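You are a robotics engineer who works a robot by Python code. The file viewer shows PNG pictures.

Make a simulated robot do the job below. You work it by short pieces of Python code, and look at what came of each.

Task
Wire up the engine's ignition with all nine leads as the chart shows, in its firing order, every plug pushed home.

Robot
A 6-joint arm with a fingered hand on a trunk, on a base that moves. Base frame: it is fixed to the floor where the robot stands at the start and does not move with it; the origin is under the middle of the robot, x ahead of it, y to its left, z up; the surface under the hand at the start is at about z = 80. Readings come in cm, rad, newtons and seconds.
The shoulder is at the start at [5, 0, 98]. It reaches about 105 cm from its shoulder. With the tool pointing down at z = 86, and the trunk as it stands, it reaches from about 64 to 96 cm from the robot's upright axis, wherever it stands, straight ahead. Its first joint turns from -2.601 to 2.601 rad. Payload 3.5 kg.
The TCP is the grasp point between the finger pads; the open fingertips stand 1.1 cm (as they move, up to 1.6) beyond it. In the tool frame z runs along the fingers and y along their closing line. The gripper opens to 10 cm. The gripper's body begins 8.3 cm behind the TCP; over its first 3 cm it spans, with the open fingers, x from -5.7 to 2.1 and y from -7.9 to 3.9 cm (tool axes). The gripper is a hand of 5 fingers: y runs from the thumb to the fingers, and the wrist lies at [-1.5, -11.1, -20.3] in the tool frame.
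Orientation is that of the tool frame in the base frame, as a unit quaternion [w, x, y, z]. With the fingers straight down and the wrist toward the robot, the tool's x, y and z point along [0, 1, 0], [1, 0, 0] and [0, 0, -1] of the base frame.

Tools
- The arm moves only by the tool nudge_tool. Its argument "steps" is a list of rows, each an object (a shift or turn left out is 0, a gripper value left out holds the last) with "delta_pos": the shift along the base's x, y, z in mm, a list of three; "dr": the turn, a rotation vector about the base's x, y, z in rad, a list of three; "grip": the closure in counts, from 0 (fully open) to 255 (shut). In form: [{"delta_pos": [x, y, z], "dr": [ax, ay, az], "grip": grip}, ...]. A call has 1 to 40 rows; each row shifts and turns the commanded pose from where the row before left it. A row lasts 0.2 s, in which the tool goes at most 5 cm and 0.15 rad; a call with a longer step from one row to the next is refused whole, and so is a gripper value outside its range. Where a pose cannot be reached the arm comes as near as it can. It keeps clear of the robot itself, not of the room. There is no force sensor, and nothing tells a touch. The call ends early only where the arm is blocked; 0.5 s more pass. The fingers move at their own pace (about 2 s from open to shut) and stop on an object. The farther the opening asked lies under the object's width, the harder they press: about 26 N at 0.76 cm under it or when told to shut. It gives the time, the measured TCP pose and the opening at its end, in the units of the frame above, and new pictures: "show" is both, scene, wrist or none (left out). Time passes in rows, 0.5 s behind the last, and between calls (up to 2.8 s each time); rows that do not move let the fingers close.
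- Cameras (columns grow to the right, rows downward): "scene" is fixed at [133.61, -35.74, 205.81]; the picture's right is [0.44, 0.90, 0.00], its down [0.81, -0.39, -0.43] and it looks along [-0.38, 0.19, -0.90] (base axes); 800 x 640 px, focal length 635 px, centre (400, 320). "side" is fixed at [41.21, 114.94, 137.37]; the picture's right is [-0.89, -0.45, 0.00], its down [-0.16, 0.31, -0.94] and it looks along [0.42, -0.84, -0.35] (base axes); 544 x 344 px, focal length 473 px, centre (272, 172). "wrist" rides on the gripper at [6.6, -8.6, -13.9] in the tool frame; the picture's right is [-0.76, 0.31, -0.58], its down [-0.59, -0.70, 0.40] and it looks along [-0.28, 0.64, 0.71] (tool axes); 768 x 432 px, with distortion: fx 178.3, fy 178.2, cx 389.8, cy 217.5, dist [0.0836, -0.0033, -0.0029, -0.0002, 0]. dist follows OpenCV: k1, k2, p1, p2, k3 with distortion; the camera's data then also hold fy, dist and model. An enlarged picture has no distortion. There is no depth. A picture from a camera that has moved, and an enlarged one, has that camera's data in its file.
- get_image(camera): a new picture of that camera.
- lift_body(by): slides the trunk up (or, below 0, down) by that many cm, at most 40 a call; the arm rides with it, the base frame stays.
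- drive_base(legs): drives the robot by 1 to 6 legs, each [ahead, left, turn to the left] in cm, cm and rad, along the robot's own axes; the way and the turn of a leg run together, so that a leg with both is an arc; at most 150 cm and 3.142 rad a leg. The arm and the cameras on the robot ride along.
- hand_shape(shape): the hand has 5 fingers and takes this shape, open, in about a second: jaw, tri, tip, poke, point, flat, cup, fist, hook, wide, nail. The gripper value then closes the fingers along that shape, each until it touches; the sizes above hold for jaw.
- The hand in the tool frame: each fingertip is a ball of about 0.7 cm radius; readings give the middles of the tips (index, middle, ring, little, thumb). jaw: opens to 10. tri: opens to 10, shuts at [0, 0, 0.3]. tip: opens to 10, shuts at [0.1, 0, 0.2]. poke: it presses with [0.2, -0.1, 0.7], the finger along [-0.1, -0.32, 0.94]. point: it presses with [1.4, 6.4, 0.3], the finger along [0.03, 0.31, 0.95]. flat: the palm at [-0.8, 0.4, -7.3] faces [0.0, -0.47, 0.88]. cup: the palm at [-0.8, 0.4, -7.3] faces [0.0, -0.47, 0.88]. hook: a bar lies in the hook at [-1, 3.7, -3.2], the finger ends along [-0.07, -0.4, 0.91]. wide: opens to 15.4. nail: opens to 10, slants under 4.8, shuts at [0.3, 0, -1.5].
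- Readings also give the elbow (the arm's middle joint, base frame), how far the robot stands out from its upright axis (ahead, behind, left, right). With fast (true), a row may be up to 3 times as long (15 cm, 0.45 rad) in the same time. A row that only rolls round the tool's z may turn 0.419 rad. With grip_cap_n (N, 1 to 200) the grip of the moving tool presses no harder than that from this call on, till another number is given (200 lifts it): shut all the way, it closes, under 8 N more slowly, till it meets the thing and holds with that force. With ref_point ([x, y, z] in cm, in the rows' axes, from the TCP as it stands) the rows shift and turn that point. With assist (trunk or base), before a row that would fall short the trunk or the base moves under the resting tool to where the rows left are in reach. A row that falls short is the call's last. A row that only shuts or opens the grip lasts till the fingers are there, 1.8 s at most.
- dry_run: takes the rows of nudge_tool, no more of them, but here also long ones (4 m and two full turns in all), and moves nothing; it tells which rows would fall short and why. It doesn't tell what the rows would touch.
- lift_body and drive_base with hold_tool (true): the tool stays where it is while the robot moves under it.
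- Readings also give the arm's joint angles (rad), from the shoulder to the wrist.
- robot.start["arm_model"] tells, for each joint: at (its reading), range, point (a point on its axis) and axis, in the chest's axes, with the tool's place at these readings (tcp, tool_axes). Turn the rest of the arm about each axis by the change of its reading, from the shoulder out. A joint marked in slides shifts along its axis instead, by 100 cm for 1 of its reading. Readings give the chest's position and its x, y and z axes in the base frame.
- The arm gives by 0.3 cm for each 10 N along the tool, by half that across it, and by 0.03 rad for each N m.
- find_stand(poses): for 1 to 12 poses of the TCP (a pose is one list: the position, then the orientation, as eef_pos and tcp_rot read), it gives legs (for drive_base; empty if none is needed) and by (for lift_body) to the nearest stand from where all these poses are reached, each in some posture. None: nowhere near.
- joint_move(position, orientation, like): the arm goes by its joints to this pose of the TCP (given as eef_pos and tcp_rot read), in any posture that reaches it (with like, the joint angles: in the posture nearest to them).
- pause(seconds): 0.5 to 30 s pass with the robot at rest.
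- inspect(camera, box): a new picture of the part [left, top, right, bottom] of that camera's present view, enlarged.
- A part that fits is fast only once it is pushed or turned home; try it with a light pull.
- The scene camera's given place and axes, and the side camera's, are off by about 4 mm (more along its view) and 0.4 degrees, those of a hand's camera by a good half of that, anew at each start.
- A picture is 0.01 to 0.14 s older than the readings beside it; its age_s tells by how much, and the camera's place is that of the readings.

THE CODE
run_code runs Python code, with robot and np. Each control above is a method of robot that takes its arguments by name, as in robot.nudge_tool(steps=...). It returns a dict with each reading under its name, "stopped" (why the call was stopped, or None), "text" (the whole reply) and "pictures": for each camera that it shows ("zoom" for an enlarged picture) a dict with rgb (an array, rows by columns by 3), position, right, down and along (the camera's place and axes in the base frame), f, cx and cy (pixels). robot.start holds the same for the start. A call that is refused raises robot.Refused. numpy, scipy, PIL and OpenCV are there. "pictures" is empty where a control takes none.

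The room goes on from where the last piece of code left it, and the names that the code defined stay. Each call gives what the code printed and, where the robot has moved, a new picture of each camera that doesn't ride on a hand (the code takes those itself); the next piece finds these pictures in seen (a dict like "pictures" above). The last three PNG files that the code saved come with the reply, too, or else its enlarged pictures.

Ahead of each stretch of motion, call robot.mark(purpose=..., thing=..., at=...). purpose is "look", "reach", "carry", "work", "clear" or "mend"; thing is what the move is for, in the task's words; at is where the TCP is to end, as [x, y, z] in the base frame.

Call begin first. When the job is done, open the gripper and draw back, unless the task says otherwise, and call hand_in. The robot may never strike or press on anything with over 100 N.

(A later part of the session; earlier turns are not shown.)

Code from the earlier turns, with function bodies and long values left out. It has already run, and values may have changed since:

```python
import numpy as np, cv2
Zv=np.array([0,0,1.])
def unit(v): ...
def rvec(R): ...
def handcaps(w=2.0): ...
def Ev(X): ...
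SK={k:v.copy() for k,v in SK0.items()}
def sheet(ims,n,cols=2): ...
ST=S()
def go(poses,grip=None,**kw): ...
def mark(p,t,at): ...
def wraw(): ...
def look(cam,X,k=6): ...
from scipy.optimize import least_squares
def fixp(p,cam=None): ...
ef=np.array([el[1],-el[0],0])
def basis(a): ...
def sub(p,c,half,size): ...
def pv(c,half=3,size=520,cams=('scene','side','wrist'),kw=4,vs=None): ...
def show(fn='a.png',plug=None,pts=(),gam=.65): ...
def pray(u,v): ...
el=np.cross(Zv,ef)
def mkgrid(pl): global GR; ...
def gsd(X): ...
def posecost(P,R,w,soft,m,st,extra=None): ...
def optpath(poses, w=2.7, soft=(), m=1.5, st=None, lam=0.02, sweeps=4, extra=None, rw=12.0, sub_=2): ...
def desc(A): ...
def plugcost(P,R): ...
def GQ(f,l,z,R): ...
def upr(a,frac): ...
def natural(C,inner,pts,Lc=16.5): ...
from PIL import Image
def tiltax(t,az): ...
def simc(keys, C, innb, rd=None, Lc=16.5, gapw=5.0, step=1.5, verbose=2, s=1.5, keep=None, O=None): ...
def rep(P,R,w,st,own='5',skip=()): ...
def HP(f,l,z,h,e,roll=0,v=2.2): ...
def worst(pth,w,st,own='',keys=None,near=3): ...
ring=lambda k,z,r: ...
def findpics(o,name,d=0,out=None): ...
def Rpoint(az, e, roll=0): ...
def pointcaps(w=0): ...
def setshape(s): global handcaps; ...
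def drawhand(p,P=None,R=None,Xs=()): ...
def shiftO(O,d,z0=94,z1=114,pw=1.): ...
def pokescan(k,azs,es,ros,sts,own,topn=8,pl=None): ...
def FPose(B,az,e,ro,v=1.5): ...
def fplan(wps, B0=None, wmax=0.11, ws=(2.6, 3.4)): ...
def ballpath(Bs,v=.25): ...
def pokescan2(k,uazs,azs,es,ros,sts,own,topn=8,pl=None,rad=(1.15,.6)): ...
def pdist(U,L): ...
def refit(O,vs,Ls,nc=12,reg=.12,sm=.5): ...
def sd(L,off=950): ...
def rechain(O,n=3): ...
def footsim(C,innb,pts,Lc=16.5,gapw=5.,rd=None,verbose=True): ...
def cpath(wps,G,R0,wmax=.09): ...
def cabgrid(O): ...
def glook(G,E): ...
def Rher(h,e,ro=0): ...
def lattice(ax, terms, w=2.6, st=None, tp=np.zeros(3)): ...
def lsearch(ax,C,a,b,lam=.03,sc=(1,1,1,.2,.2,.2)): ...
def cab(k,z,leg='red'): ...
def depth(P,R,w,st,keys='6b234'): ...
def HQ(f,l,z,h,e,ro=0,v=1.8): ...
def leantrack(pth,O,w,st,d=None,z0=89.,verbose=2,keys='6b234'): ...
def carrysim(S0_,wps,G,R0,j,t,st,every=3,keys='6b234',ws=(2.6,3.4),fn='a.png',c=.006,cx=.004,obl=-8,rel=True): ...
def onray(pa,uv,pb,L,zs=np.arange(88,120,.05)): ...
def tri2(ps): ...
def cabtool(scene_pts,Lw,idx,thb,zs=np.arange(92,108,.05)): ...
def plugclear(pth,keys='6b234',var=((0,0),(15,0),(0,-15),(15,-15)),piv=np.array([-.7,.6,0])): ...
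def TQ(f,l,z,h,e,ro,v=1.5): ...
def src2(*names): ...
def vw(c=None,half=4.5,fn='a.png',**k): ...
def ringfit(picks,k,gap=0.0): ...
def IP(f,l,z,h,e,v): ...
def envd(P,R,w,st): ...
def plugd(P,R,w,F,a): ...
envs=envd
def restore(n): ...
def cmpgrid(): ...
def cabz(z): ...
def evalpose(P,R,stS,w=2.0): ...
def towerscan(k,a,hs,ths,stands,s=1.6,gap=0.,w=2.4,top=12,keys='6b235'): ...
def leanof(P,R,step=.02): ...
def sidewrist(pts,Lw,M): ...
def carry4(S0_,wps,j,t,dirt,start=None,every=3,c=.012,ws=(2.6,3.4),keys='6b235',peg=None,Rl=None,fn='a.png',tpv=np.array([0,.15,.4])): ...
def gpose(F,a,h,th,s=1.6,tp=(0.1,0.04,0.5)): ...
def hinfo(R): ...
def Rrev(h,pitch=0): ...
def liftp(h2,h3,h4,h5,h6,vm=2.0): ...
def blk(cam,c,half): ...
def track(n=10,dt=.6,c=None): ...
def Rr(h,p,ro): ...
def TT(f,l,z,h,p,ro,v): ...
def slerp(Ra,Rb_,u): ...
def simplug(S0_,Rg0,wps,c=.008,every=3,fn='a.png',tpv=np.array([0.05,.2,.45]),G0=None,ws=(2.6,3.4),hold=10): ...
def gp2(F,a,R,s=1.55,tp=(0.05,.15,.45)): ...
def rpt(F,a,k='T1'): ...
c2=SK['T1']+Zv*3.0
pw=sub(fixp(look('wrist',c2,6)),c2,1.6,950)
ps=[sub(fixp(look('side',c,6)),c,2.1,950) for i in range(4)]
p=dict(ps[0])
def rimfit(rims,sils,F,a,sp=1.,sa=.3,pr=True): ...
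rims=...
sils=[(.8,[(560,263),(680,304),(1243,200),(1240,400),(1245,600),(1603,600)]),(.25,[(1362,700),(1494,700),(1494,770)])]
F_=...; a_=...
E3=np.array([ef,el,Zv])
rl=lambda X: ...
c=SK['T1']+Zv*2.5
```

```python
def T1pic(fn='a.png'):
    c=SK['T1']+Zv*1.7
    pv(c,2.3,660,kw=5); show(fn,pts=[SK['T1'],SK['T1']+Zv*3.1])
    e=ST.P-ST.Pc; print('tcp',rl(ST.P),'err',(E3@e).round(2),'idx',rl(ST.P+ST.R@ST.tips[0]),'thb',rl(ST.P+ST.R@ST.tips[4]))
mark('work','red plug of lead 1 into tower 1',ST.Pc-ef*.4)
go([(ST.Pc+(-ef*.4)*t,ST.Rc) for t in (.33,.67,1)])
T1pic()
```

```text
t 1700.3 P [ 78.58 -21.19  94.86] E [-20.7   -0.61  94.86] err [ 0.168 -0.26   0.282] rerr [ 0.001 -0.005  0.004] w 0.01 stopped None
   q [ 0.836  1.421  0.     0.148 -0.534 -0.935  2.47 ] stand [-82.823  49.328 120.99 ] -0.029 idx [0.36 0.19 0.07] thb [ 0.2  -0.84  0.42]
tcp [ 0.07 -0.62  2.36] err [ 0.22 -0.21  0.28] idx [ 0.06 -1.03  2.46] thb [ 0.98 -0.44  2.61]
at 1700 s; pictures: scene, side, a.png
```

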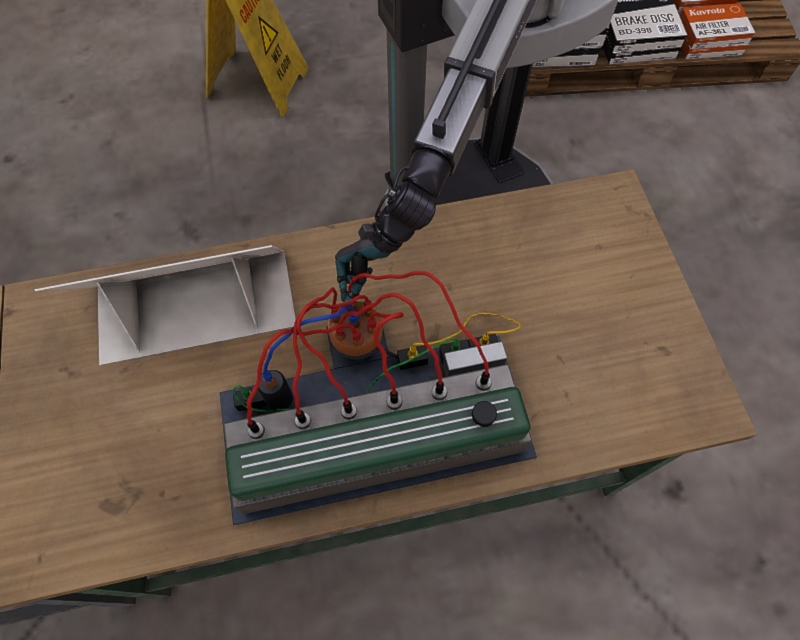

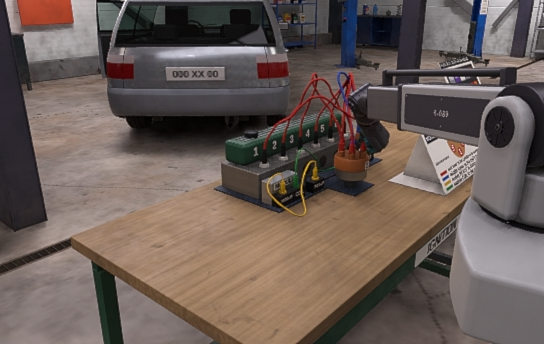

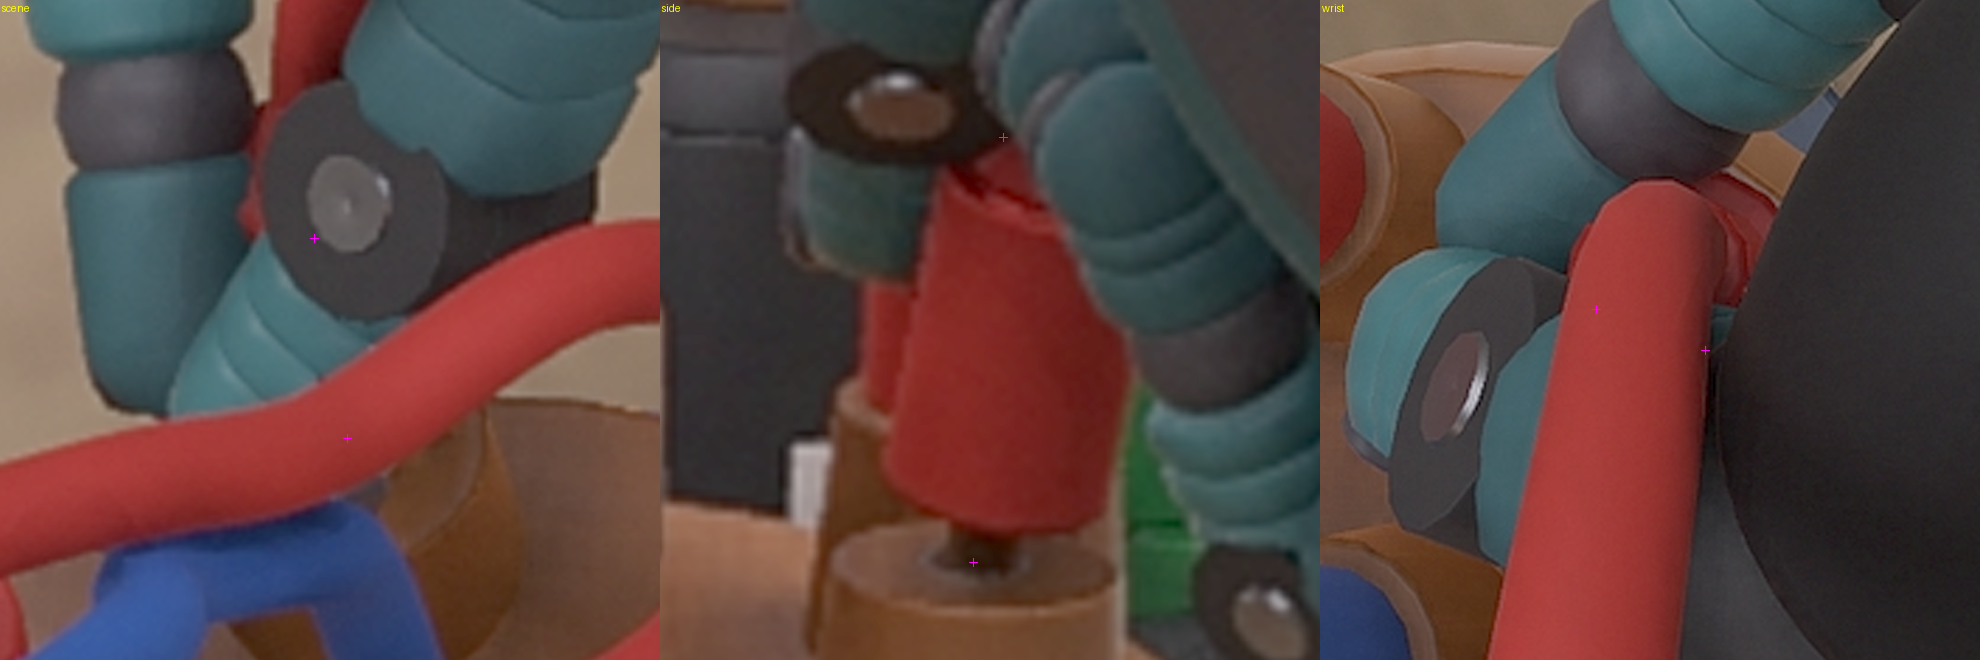

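```python
rims=[(-2.4,.8,[(1695,174),(1740,186),(1772,210),(1572,255),(1582,228),(238,215),(945,185),(1000,208),(1050,222)]),
      (0,.8,[(890,478),(950,518),(1020,532),(1085,526)])]
sils=[(.8,[(930,210),(905,340),(887,450),(1113,490),(1127,380)]),(.25,[(946,535),(1018,545)])]
F_,a_=rimfit(rims,sils,SK['T1']+Zv*.65,unit(-Zv+.25*ef)); rpt(F_,a_)
show('a.png',plug=(F_,a_,'red'),pts=[SK['T1']])
c=SK['T1']+Zv*1.0
ps=[sub(fixp(look('side',c,6)),c,1.6,800) for i in range(4)]
p=dict(ps[0]); p['rgb']=np.mean([x['rgb'].astype(float) for x in ps],0).astype(np.uint8)
c2=SK['T1']+Zv*3
pw=sub(fixp(look('wrist',c2,3)),c2,4.5,800)
sheet([Image.fromarray(np.clip(255*(x['rgb']/255.)**.6,0,255).astype(np.uint8)) for x in (p,pw)],'b.png',2)
```

```text
res [-0.03 -0.02 -0.03 -0.02 -0.    0.01  0.01 -0.02  0.   -0.03 -0.01  0.    0.02 -0.05 -0.03 -0.03  0.   -0.03  0.03 -0.03] dr []
face [-0.16  0.05  0.65] ball [-0.06 -0.01 -0.04] ring [-0.51  0.27  2.97] tilt 10.1 az 147
at 1700 s; pictures: a.png, b.png
```

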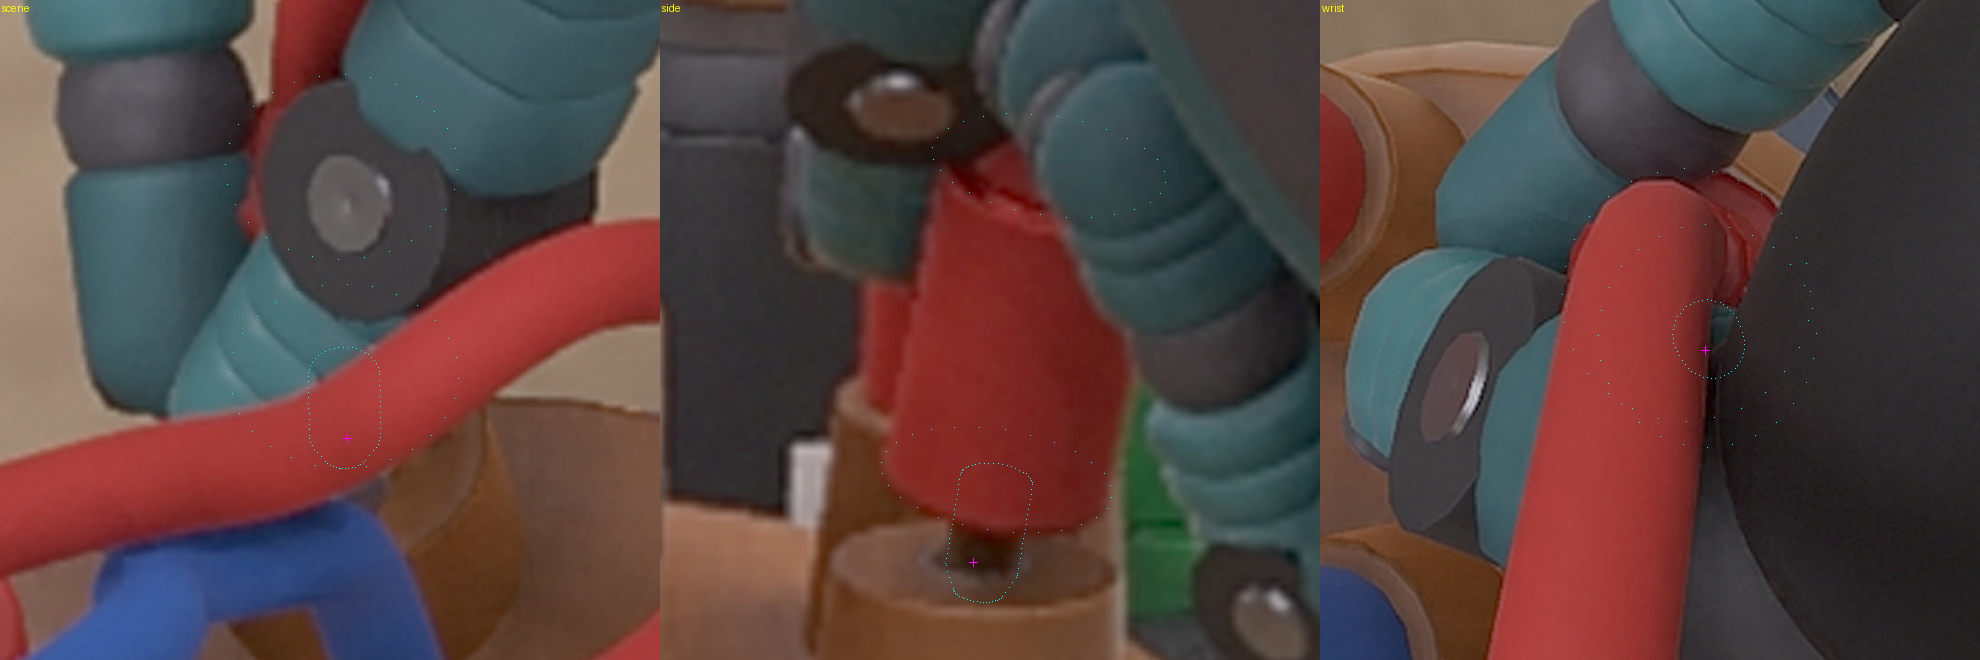

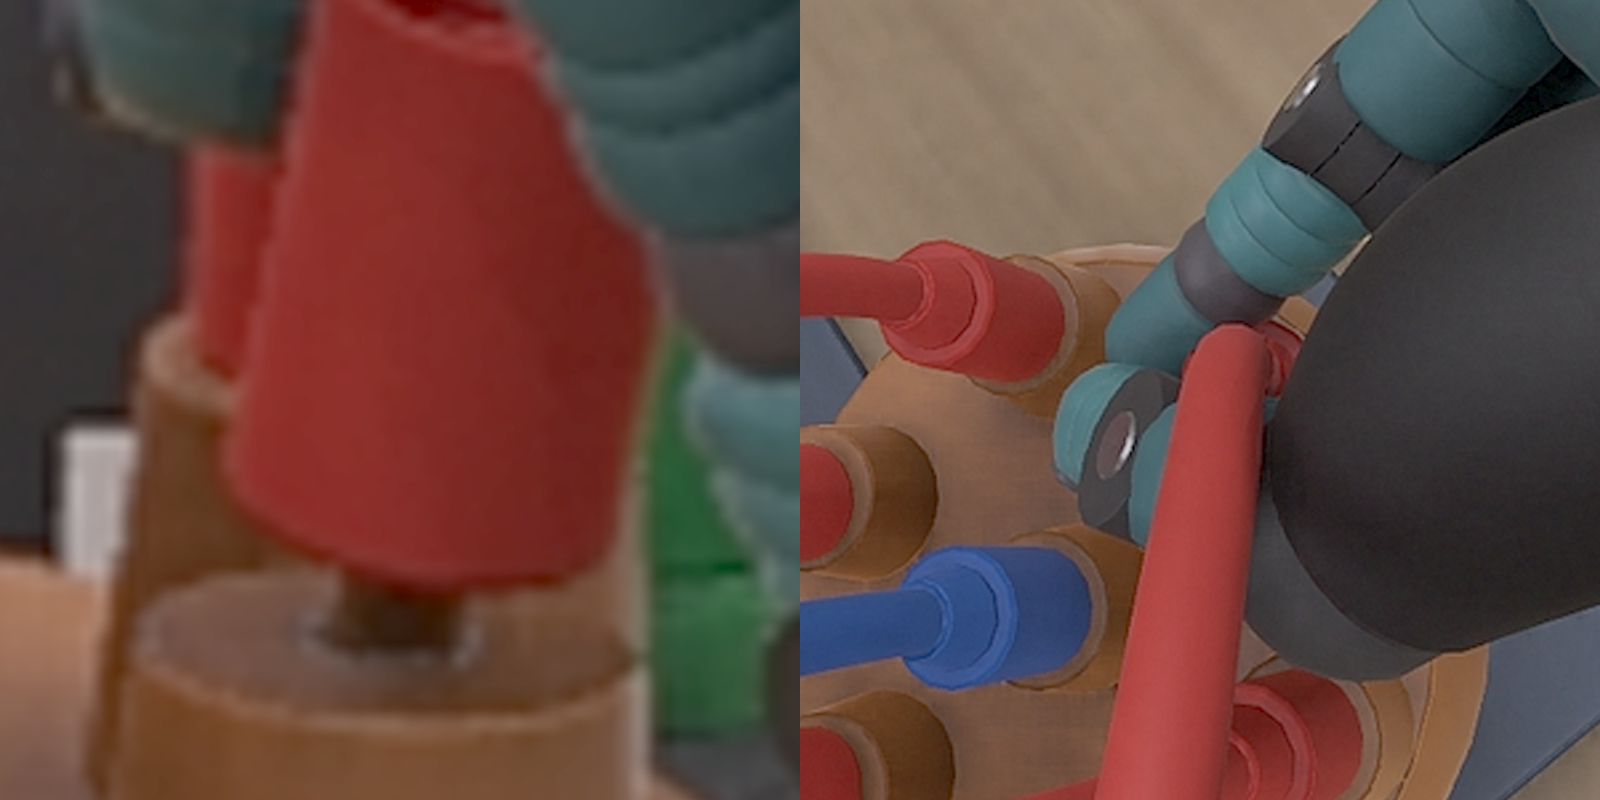

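```python
d=ef*.25-el*.1-Zv*.35
mark('work','red plug of lead 1 into tower 1',ST.Pc+d)
go([(ST.Pc+d*t,ST.Rc) for t in (.33,.67,1)])
T1pic()
```

```text
t 1701.2 P [ 78.64 -21.27  94.73] E [-20.623  -0.673  94.73 ] err [ 0.009 -0.184  0.502] rerr [-0.001 -0.004  0.003] w 0.01 stopped None
   q [ 0.836  1.417  0.     0.148 -0.536 -0.934  2.473] stand [-82.881  49.355 121.   ] -0.029 idx [0.36 0.19 0.07] thb [ 0.2  -0.84  0.42]
tcp [ 0.14 -0.69  2.23] err [ 0.05 -0.18  0.5 ] idx [ 0.13 -1.09  2.33] thb [ 1.05 -0.5   2.48]
at 1701 s; pictures: scene, side, a.png
```

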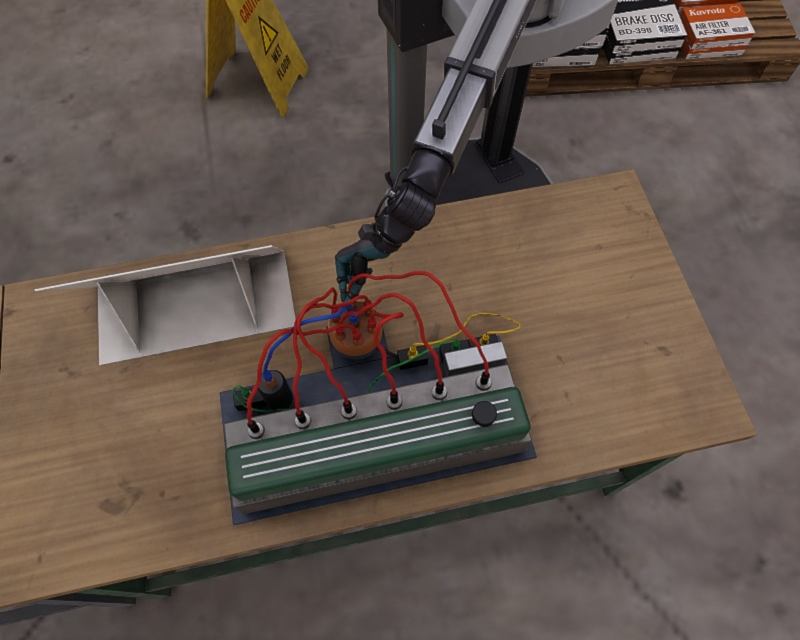

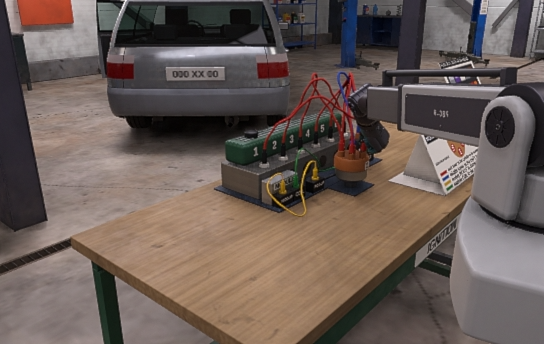

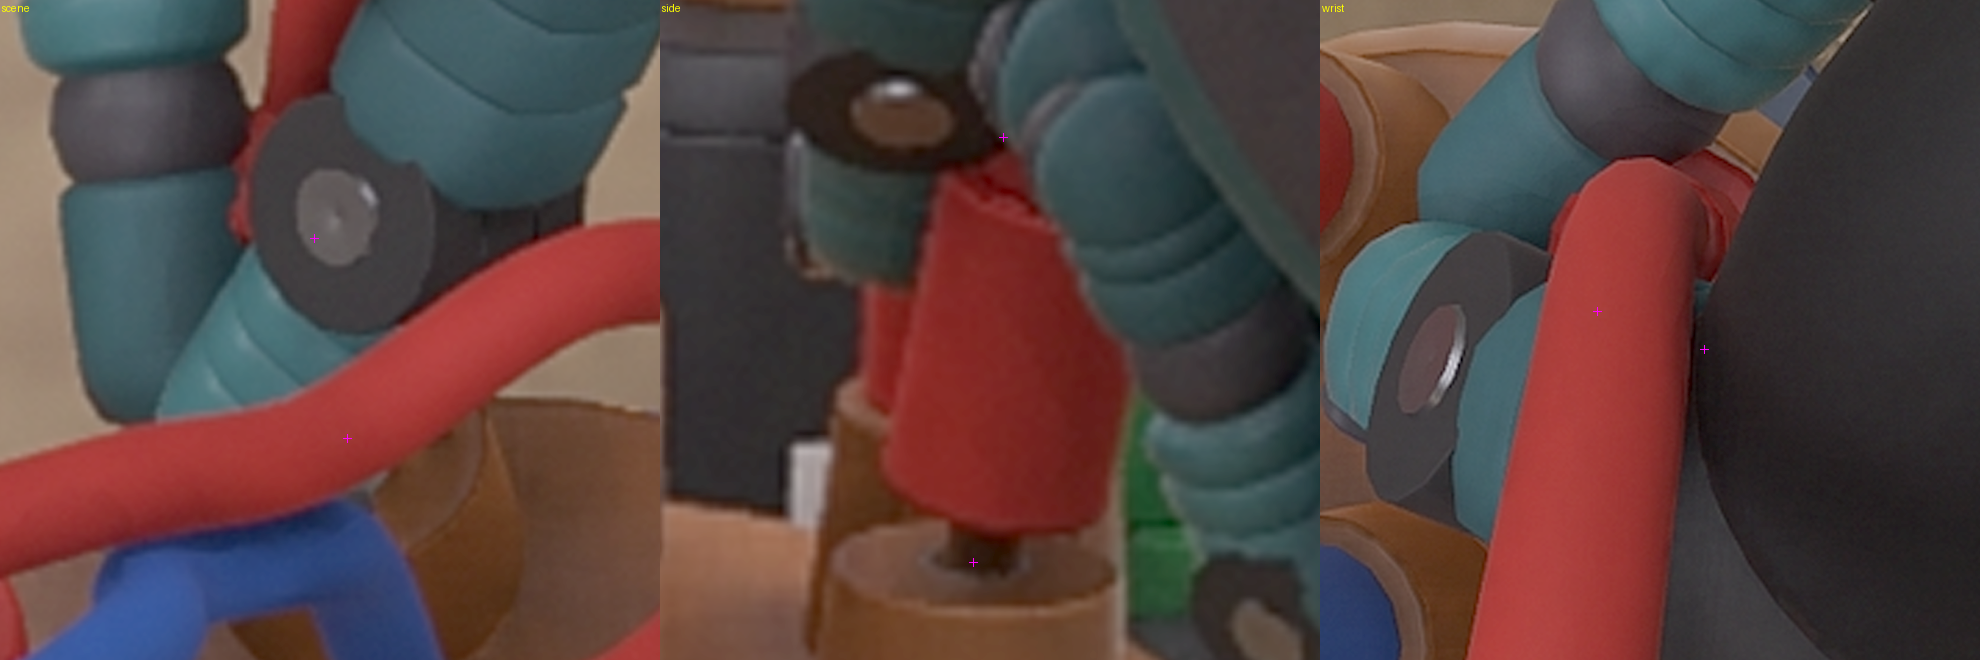

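```python
d=ef*.35+el*.0+Zv*.03
mark('work','red plug of lead 1 into tower 1',ST.Pc+d)
go([(ST.Pc+d*t,ST.Rc) for t in (.33,.67,1)])
T1pic()
```

```text
t 1702.1 P [ 79.   -21.23  94.63] E [-20.282  -0.55   94.63 ] err [ 0.028 -0.062  0.372] rerr [0.002 0.    0.003] w 0.01 stopped None
   q [ 0.831  1.417  0.     0.152 -0.539 -0.939  2.477] stand [-82.843  49.323 121.09 ] -0.029 idx [0.36 0.19 0.07] thb [ 0.24 -0.8   0.42]
tcp [ 0.48 -0.56  2.13] err [ 0.04 -0.05  0.37] idx [ 0.48 -0.97  2.23] thb [ 1.37 -0.43  2.38]
at 1702 s; pictures: scene, side, a.png
```

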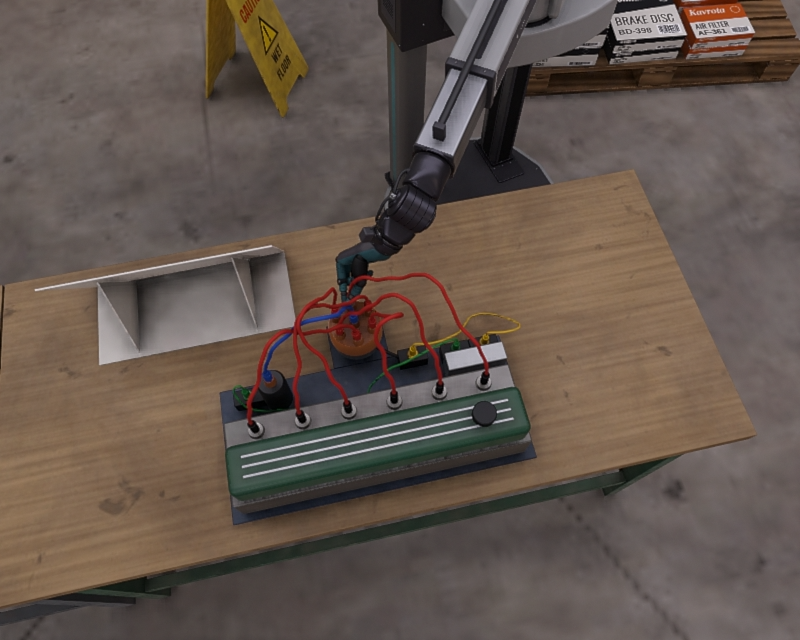

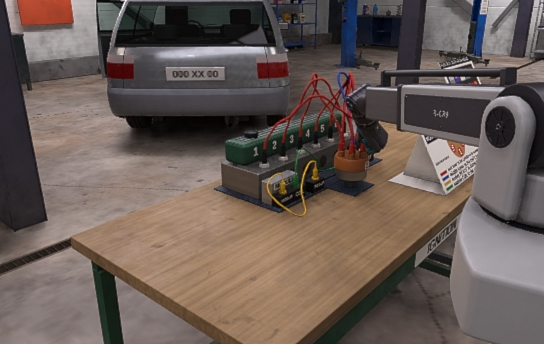

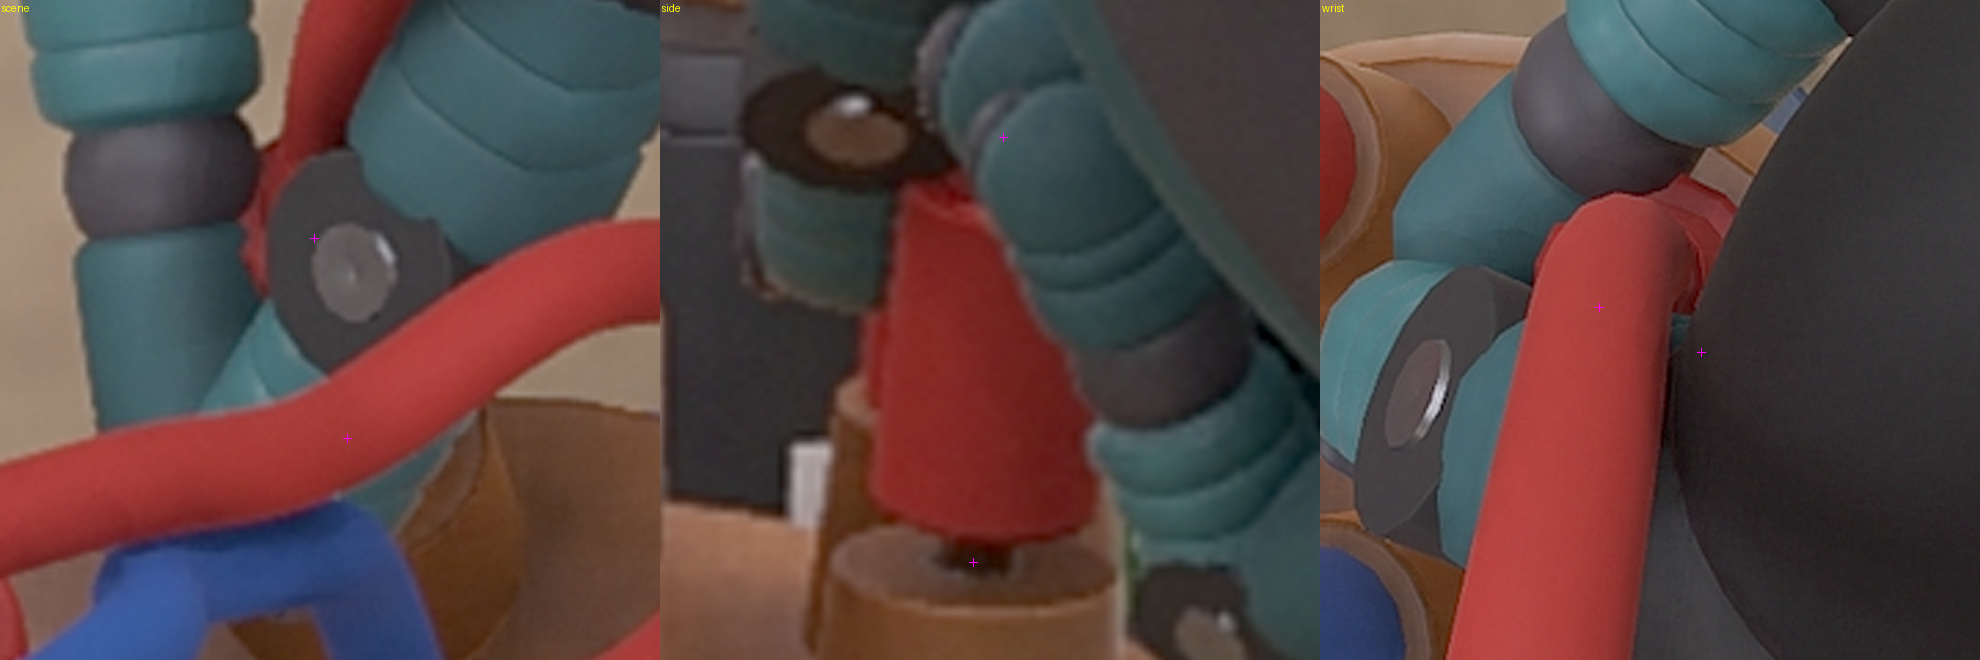

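```python
rims=[(-2.4,.8,[(1685,175),(1715,190),(1733,205),(1536,262),(1555,228),(243,240),(912,198),(945,215),(980,226)]),
      (0,.8,[(875,500),(920,530),(990,543),(1065,533)])]
sils=[(.8,[(900,220),(885,340),(872,470),(1097,490)]),(.25,[(940,552),(1011,556)])]
F_,a_=rimfit(rims,sils,SK['T1']+Zv*.55,unit(-Zv-.1*el)); rpt(F_,a_)
print(worst([(ST.P-Zv*z,ST.R) for z in (0,.3,.6)],0.,ST.st,keys=['5','b','4']),envs(ST.P-Zv*.6,ST.R,0.,ST.st))
```

```text
res [ 0.06  0.02  0.    0.06  0.05 -0.1   0.04 -0.   -0.02  0.02  0.03  0.01  0.    0.01  0.01 -0.02 -0.03 -0.01 -0.  ] dr []
face [ 0.04 -0.14  0.51] ball [ 0.14 -0.24 -0.18] ring [-0.29  0.18  2.81] tilt 11.3 az 136
{'5': (0.9, 'thb', 2), 'b': (1.5, 'thb', 0), '4': (1.8, 'idx', 2)} 0.4 idx
at 1702 s; pictures: none, as the robot has not moved
```

```python
d=ef*.2-el*.15-Zv*.3
mark('work','red plug of lead 1 into tower 1',ST.Pc+d)
go([(ST.Pc+d*t,ST.Rc) for t in (.33,.67,1)])
T1pic()
```

```text
t 1703.1 P [ 79.07 -21.47  94.4 ] E [-20.158  -0.767  94.4  ] err [-0.061 -0.11   0.442] rerr [0.005 0.    0.004] w 0.01 stopped None
   q [ 0.831  1.414  0.     0.155 -0.539 -0.939  2.477] stand [-82.843  49.323 121.09 ] -0.029 idx [0.27 0.   0.04] thb [ 0.05 -0.81  0.39]
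tcp [ 0.61 -0.78  1.9 ] err [-0.03 -0.12  0.44] idx [ 0.69 -1.    2.04] thb [ 1.45 -0.49  2.05]
at 1703 s; pictures: scene, side, a.png
```

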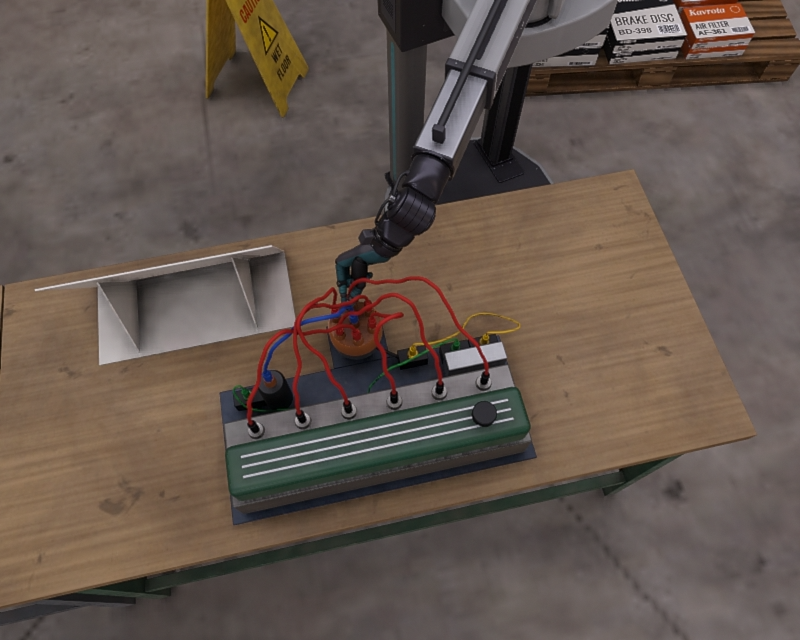

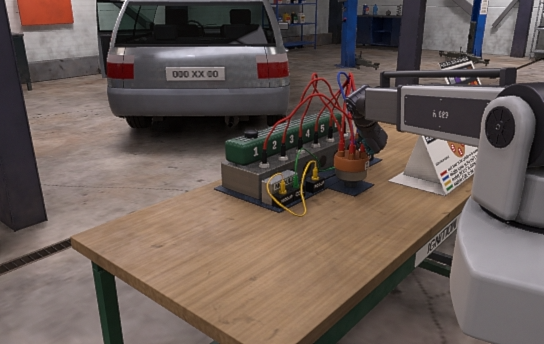

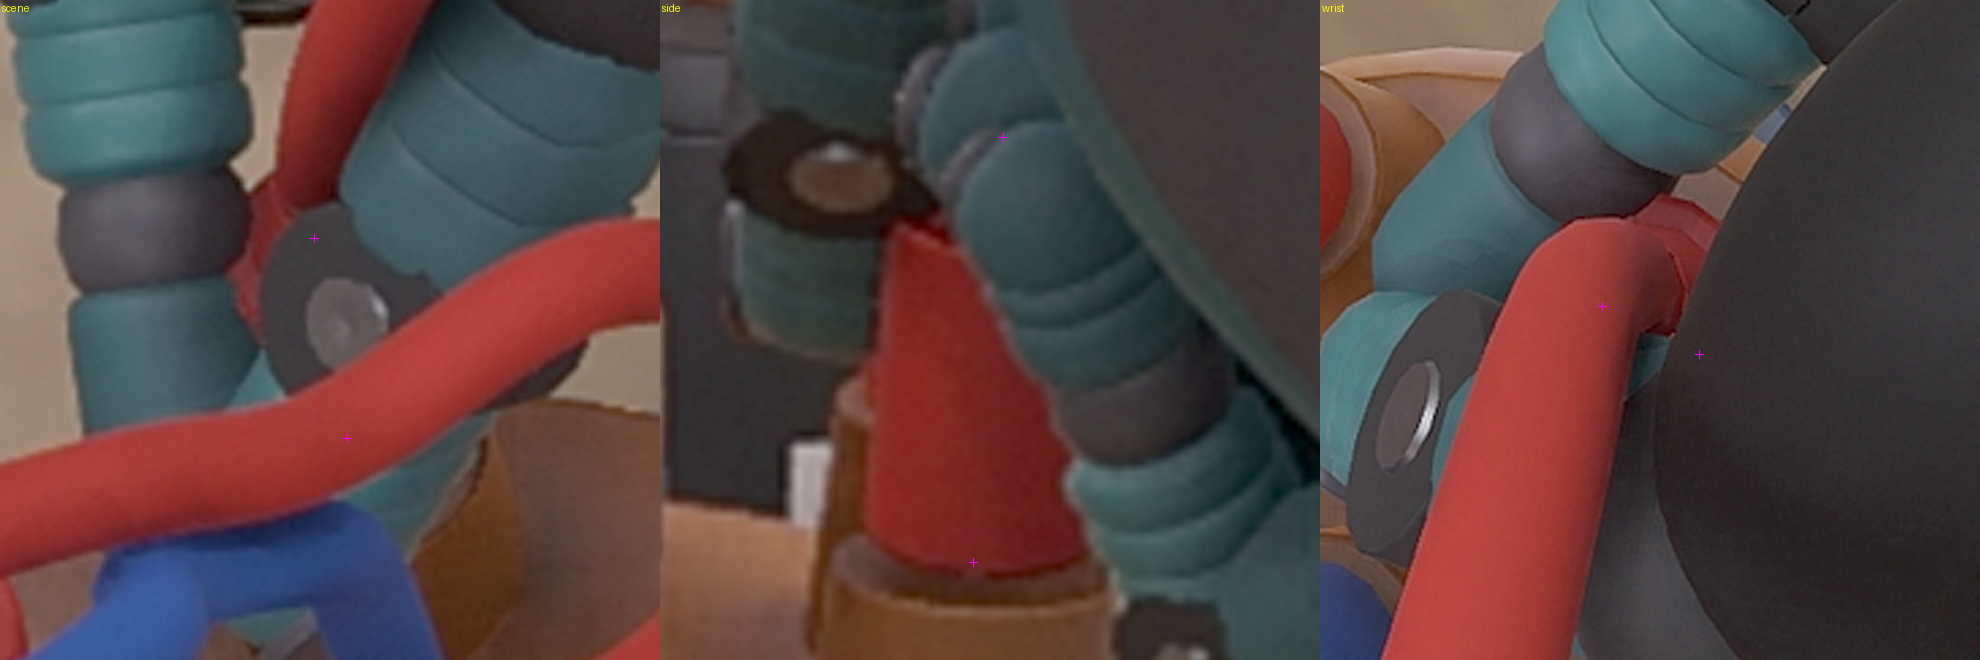

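```python
d=ef*.03-el*.0-Zv*.45
mark('work','red plug of lead 1 into tower 1',ST.Pc+d)
go([(ST.Pc+d*t,ST.Rc) for t in (.33,.67,1)])
T1pic()
```

```text
t 1704.1 P [ 79.18 -21.53  93.99] E [-20.037  -0.8    93.99 ] err [ 0.02  -0.163  0.482] rerr [0.002 0.    0.003] w 0.01 stopped None
   q [ 0.831  1.408  0.     0.157 -0.541 -0.93   2.48 ] stand [-82.809  49.31  121.1  ] -0.029 idx [0.27 0.   0.04] thb [ 0.05 -0.81  0.39]
tcp [ 0.73 -0.81  1.49] err [ 0.06 -0.15  0.48] idx [ 0.81 -1.03  1.64] thb [ 1.57 -0.52  1.64]
at 1704 s; pictures: scene, side, a.png
```

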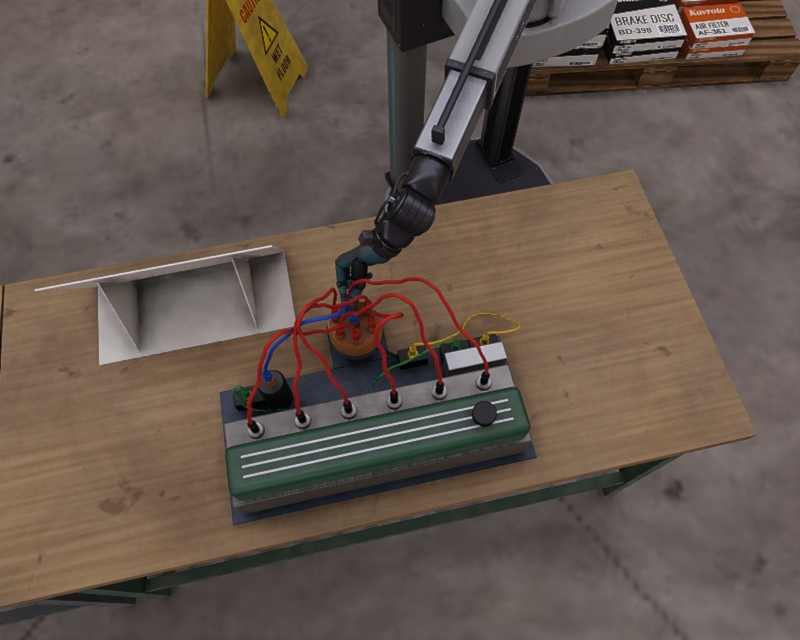

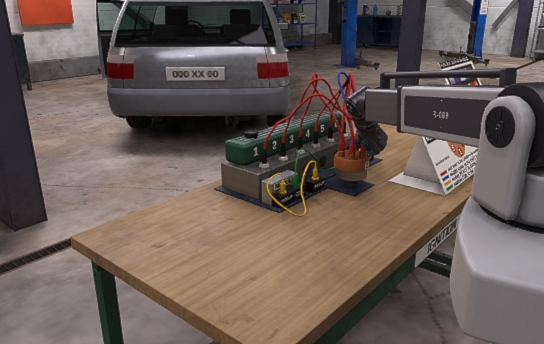

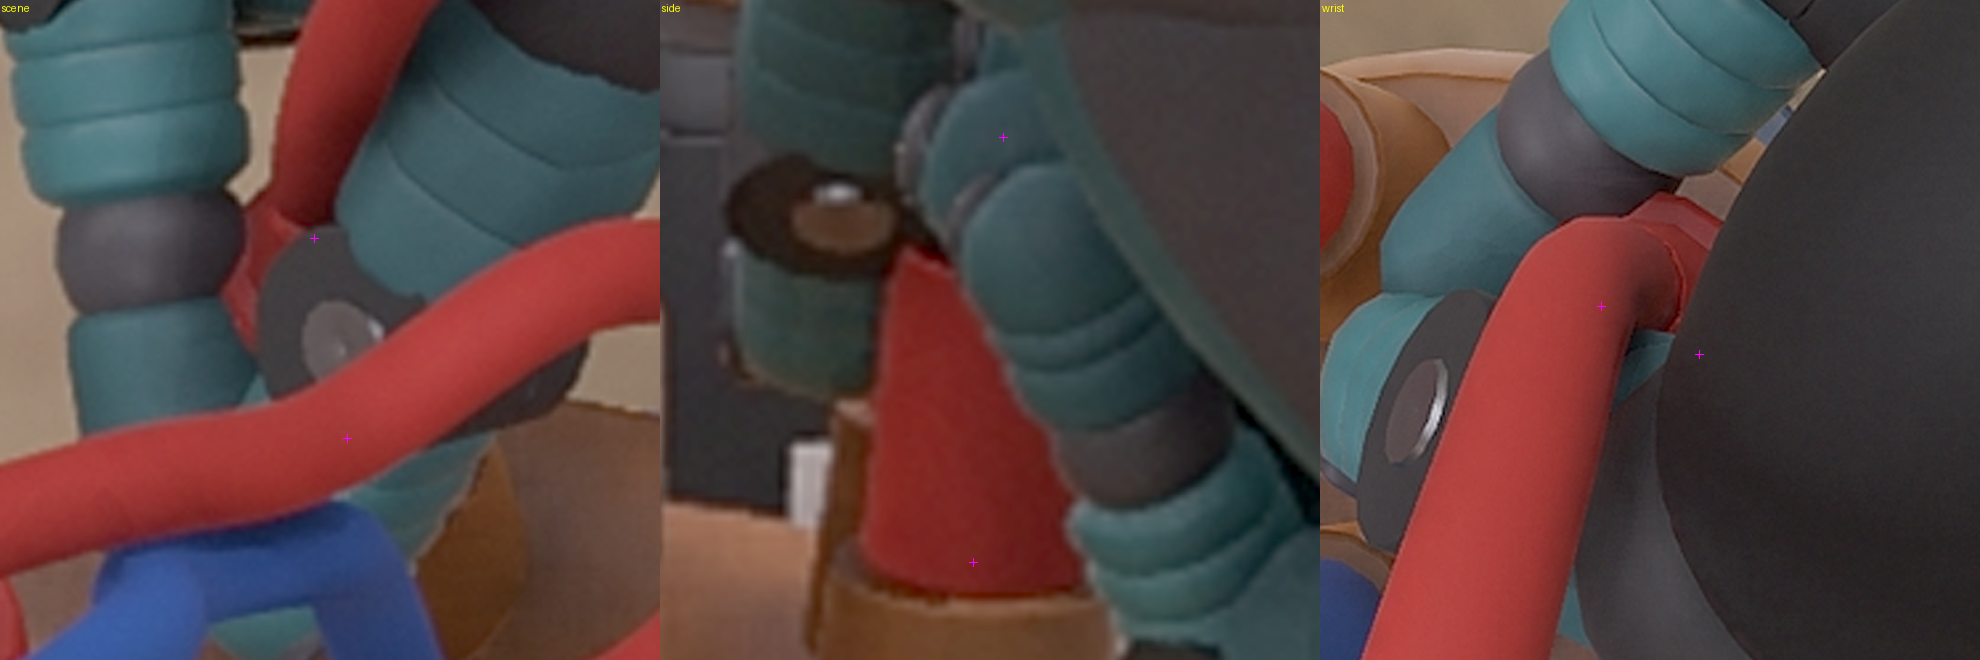

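```python
d=ef*.05+el*.03-Zv*.35
mark('work','red plug of lead 1 home in tower 1',ST.Pc+d)
go([(ST.Pc+d*t,ST.Rc) for t in (.5,1)])
T1pic()
```

```text
t 1704.8 P [ 79.16 -21.54  93.69] E [-20.054  -0.814  93.69 ] err [-0.056 -0.19   0.532] rerr [0.005 0.    0.004] w 0.01 stopped None
   q [ 0.831  1.403  0.     0.157 -0.543 -0.929  2.484] stand [-82.85   49.311 121.1  ] -0.029 idx [ 0.36 -0.06  0.04] thb [ 0.05 -0.81  0.39]
tcp [ 0.71 -0.83  1.19] err [-0.01 -0.2   0.53] idx [ 0.85 -1.08  1.42] thb [ 1.55 -0.54  1.34]
at 1705 s; pictures: scene, side, a.png
```

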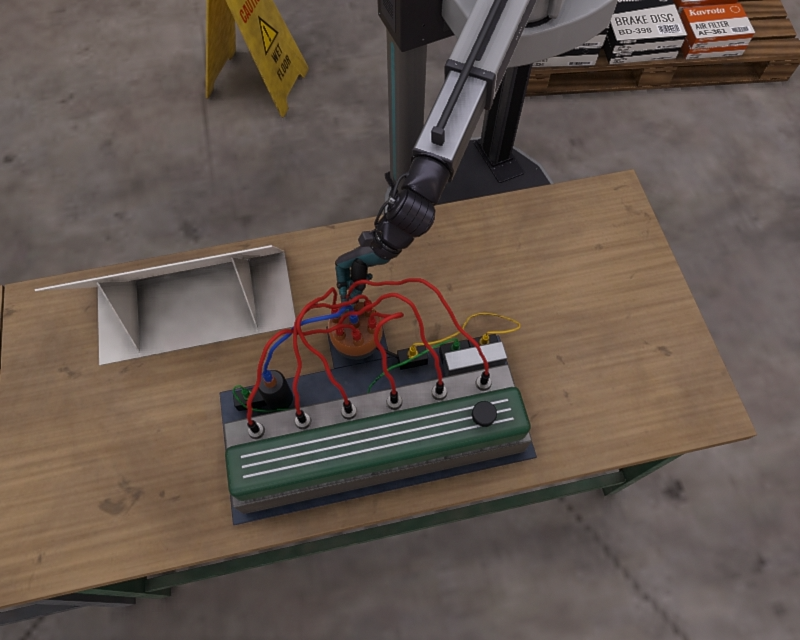

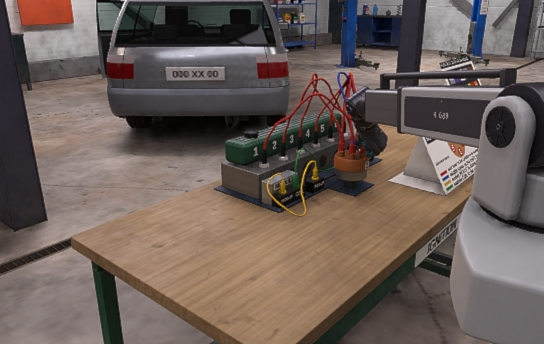

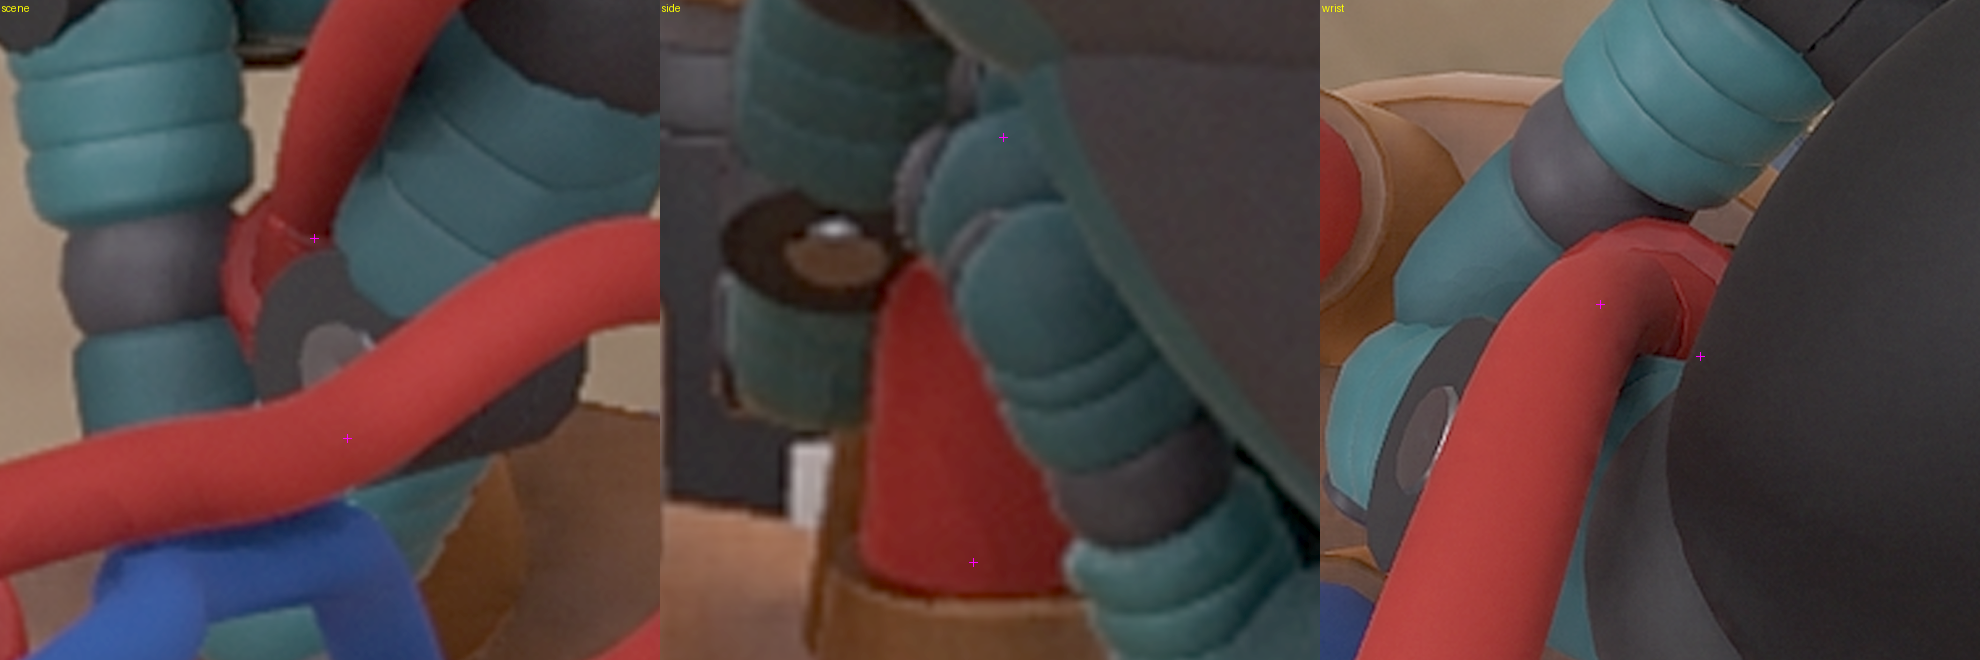

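```python
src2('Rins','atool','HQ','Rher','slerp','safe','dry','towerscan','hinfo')
for h,th in ((0,60),(-10,60),(-20,60),(-30,60),(-20,50),(0,70)):
    P,R=gpose(SK['T1'],-Zv,h,th); print(h,th,hinfo(R),rl(P),'ang',np.degrees(np.linalg.norm(rvec(R@ST.Rc.T))).round(0),envs(P,R,2.5,ST.st),worst([(P,R)],2.5,ST.st,keys=['5','4','b']))
```

```text
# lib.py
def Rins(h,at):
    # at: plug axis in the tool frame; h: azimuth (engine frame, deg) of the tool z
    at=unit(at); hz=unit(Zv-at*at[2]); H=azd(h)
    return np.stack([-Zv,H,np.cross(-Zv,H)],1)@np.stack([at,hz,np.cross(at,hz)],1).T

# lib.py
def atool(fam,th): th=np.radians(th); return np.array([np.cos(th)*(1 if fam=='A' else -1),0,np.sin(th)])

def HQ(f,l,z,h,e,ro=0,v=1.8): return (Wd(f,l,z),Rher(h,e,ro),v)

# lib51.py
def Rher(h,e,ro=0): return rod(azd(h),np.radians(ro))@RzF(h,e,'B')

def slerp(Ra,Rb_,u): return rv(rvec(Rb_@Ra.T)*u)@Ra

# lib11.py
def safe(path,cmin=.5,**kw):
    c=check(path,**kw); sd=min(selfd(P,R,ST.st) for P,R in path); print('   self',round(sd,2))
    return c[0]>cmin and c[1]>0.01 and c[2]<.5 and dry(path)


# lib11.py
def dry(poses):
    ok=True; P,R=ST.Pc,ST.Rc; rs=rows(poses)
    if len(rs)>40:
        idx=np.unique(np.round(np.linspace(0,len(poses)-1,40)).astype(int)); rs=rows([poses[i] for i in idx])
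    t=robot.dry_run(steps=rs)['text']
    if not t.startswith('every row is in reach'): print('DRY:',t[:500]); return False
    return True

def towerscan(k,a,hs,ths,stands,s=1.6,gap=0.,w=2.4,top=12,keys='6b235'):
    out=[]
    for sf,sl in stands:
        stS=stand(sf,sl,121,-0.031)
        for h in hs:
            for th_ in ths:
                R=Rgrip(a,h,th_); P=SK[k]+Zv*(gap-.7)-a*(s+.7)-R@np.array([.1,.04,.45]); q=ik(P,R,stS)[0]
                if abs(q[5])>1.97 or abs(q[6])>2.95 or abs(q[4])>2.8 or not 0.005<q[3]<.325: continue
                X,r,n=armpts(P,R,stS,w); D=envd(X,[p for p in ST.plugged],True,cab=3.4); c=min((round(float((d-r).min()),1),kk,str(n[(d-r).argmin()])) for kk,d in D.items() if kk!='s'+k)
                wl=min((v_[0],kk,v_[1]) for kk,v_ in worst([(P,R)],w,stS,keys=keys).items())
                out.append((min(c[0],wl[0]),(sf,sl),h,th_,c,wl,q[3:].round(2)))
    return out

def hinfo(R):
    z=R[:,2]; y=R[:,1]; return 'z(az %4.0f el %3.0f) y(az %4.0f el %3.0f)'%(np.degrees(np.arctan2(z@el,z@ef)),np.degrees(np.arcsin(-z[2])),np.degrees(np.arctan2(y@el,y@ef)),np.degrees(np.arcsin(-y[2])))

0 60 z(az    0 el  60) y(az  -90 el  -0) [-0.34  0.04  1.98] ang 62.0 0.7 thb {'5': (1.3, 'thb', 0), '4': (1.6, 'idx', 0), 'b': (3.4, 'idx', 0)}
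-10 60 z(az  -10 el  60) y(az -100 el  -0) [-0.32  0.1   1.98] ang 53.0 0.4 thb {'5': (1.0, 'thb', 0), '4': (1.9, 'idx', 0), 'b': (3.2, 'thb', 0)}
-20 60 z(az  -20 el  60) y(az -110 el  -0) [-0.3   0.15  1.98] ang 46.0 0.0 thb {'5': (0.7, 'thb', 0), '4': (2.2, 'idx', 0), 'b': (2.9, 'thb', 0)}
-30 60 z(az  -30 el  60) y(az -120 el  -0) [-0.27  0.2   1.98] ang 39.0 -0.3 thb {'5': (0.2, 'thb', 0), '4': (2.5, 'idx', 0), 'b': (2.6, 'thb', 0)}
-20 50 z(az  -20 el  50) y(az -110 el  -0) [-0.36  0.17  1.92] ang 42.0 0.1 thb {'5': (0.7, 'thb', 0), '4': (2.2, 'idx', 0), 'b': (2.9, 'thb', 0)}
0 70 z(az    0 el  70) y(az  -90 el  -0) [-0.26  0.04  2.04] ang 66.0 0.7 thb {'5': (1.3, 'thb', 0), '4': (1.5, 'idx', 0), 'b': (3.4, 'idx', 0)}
at 1705 s; pictures: none, as the robot has not moved
```

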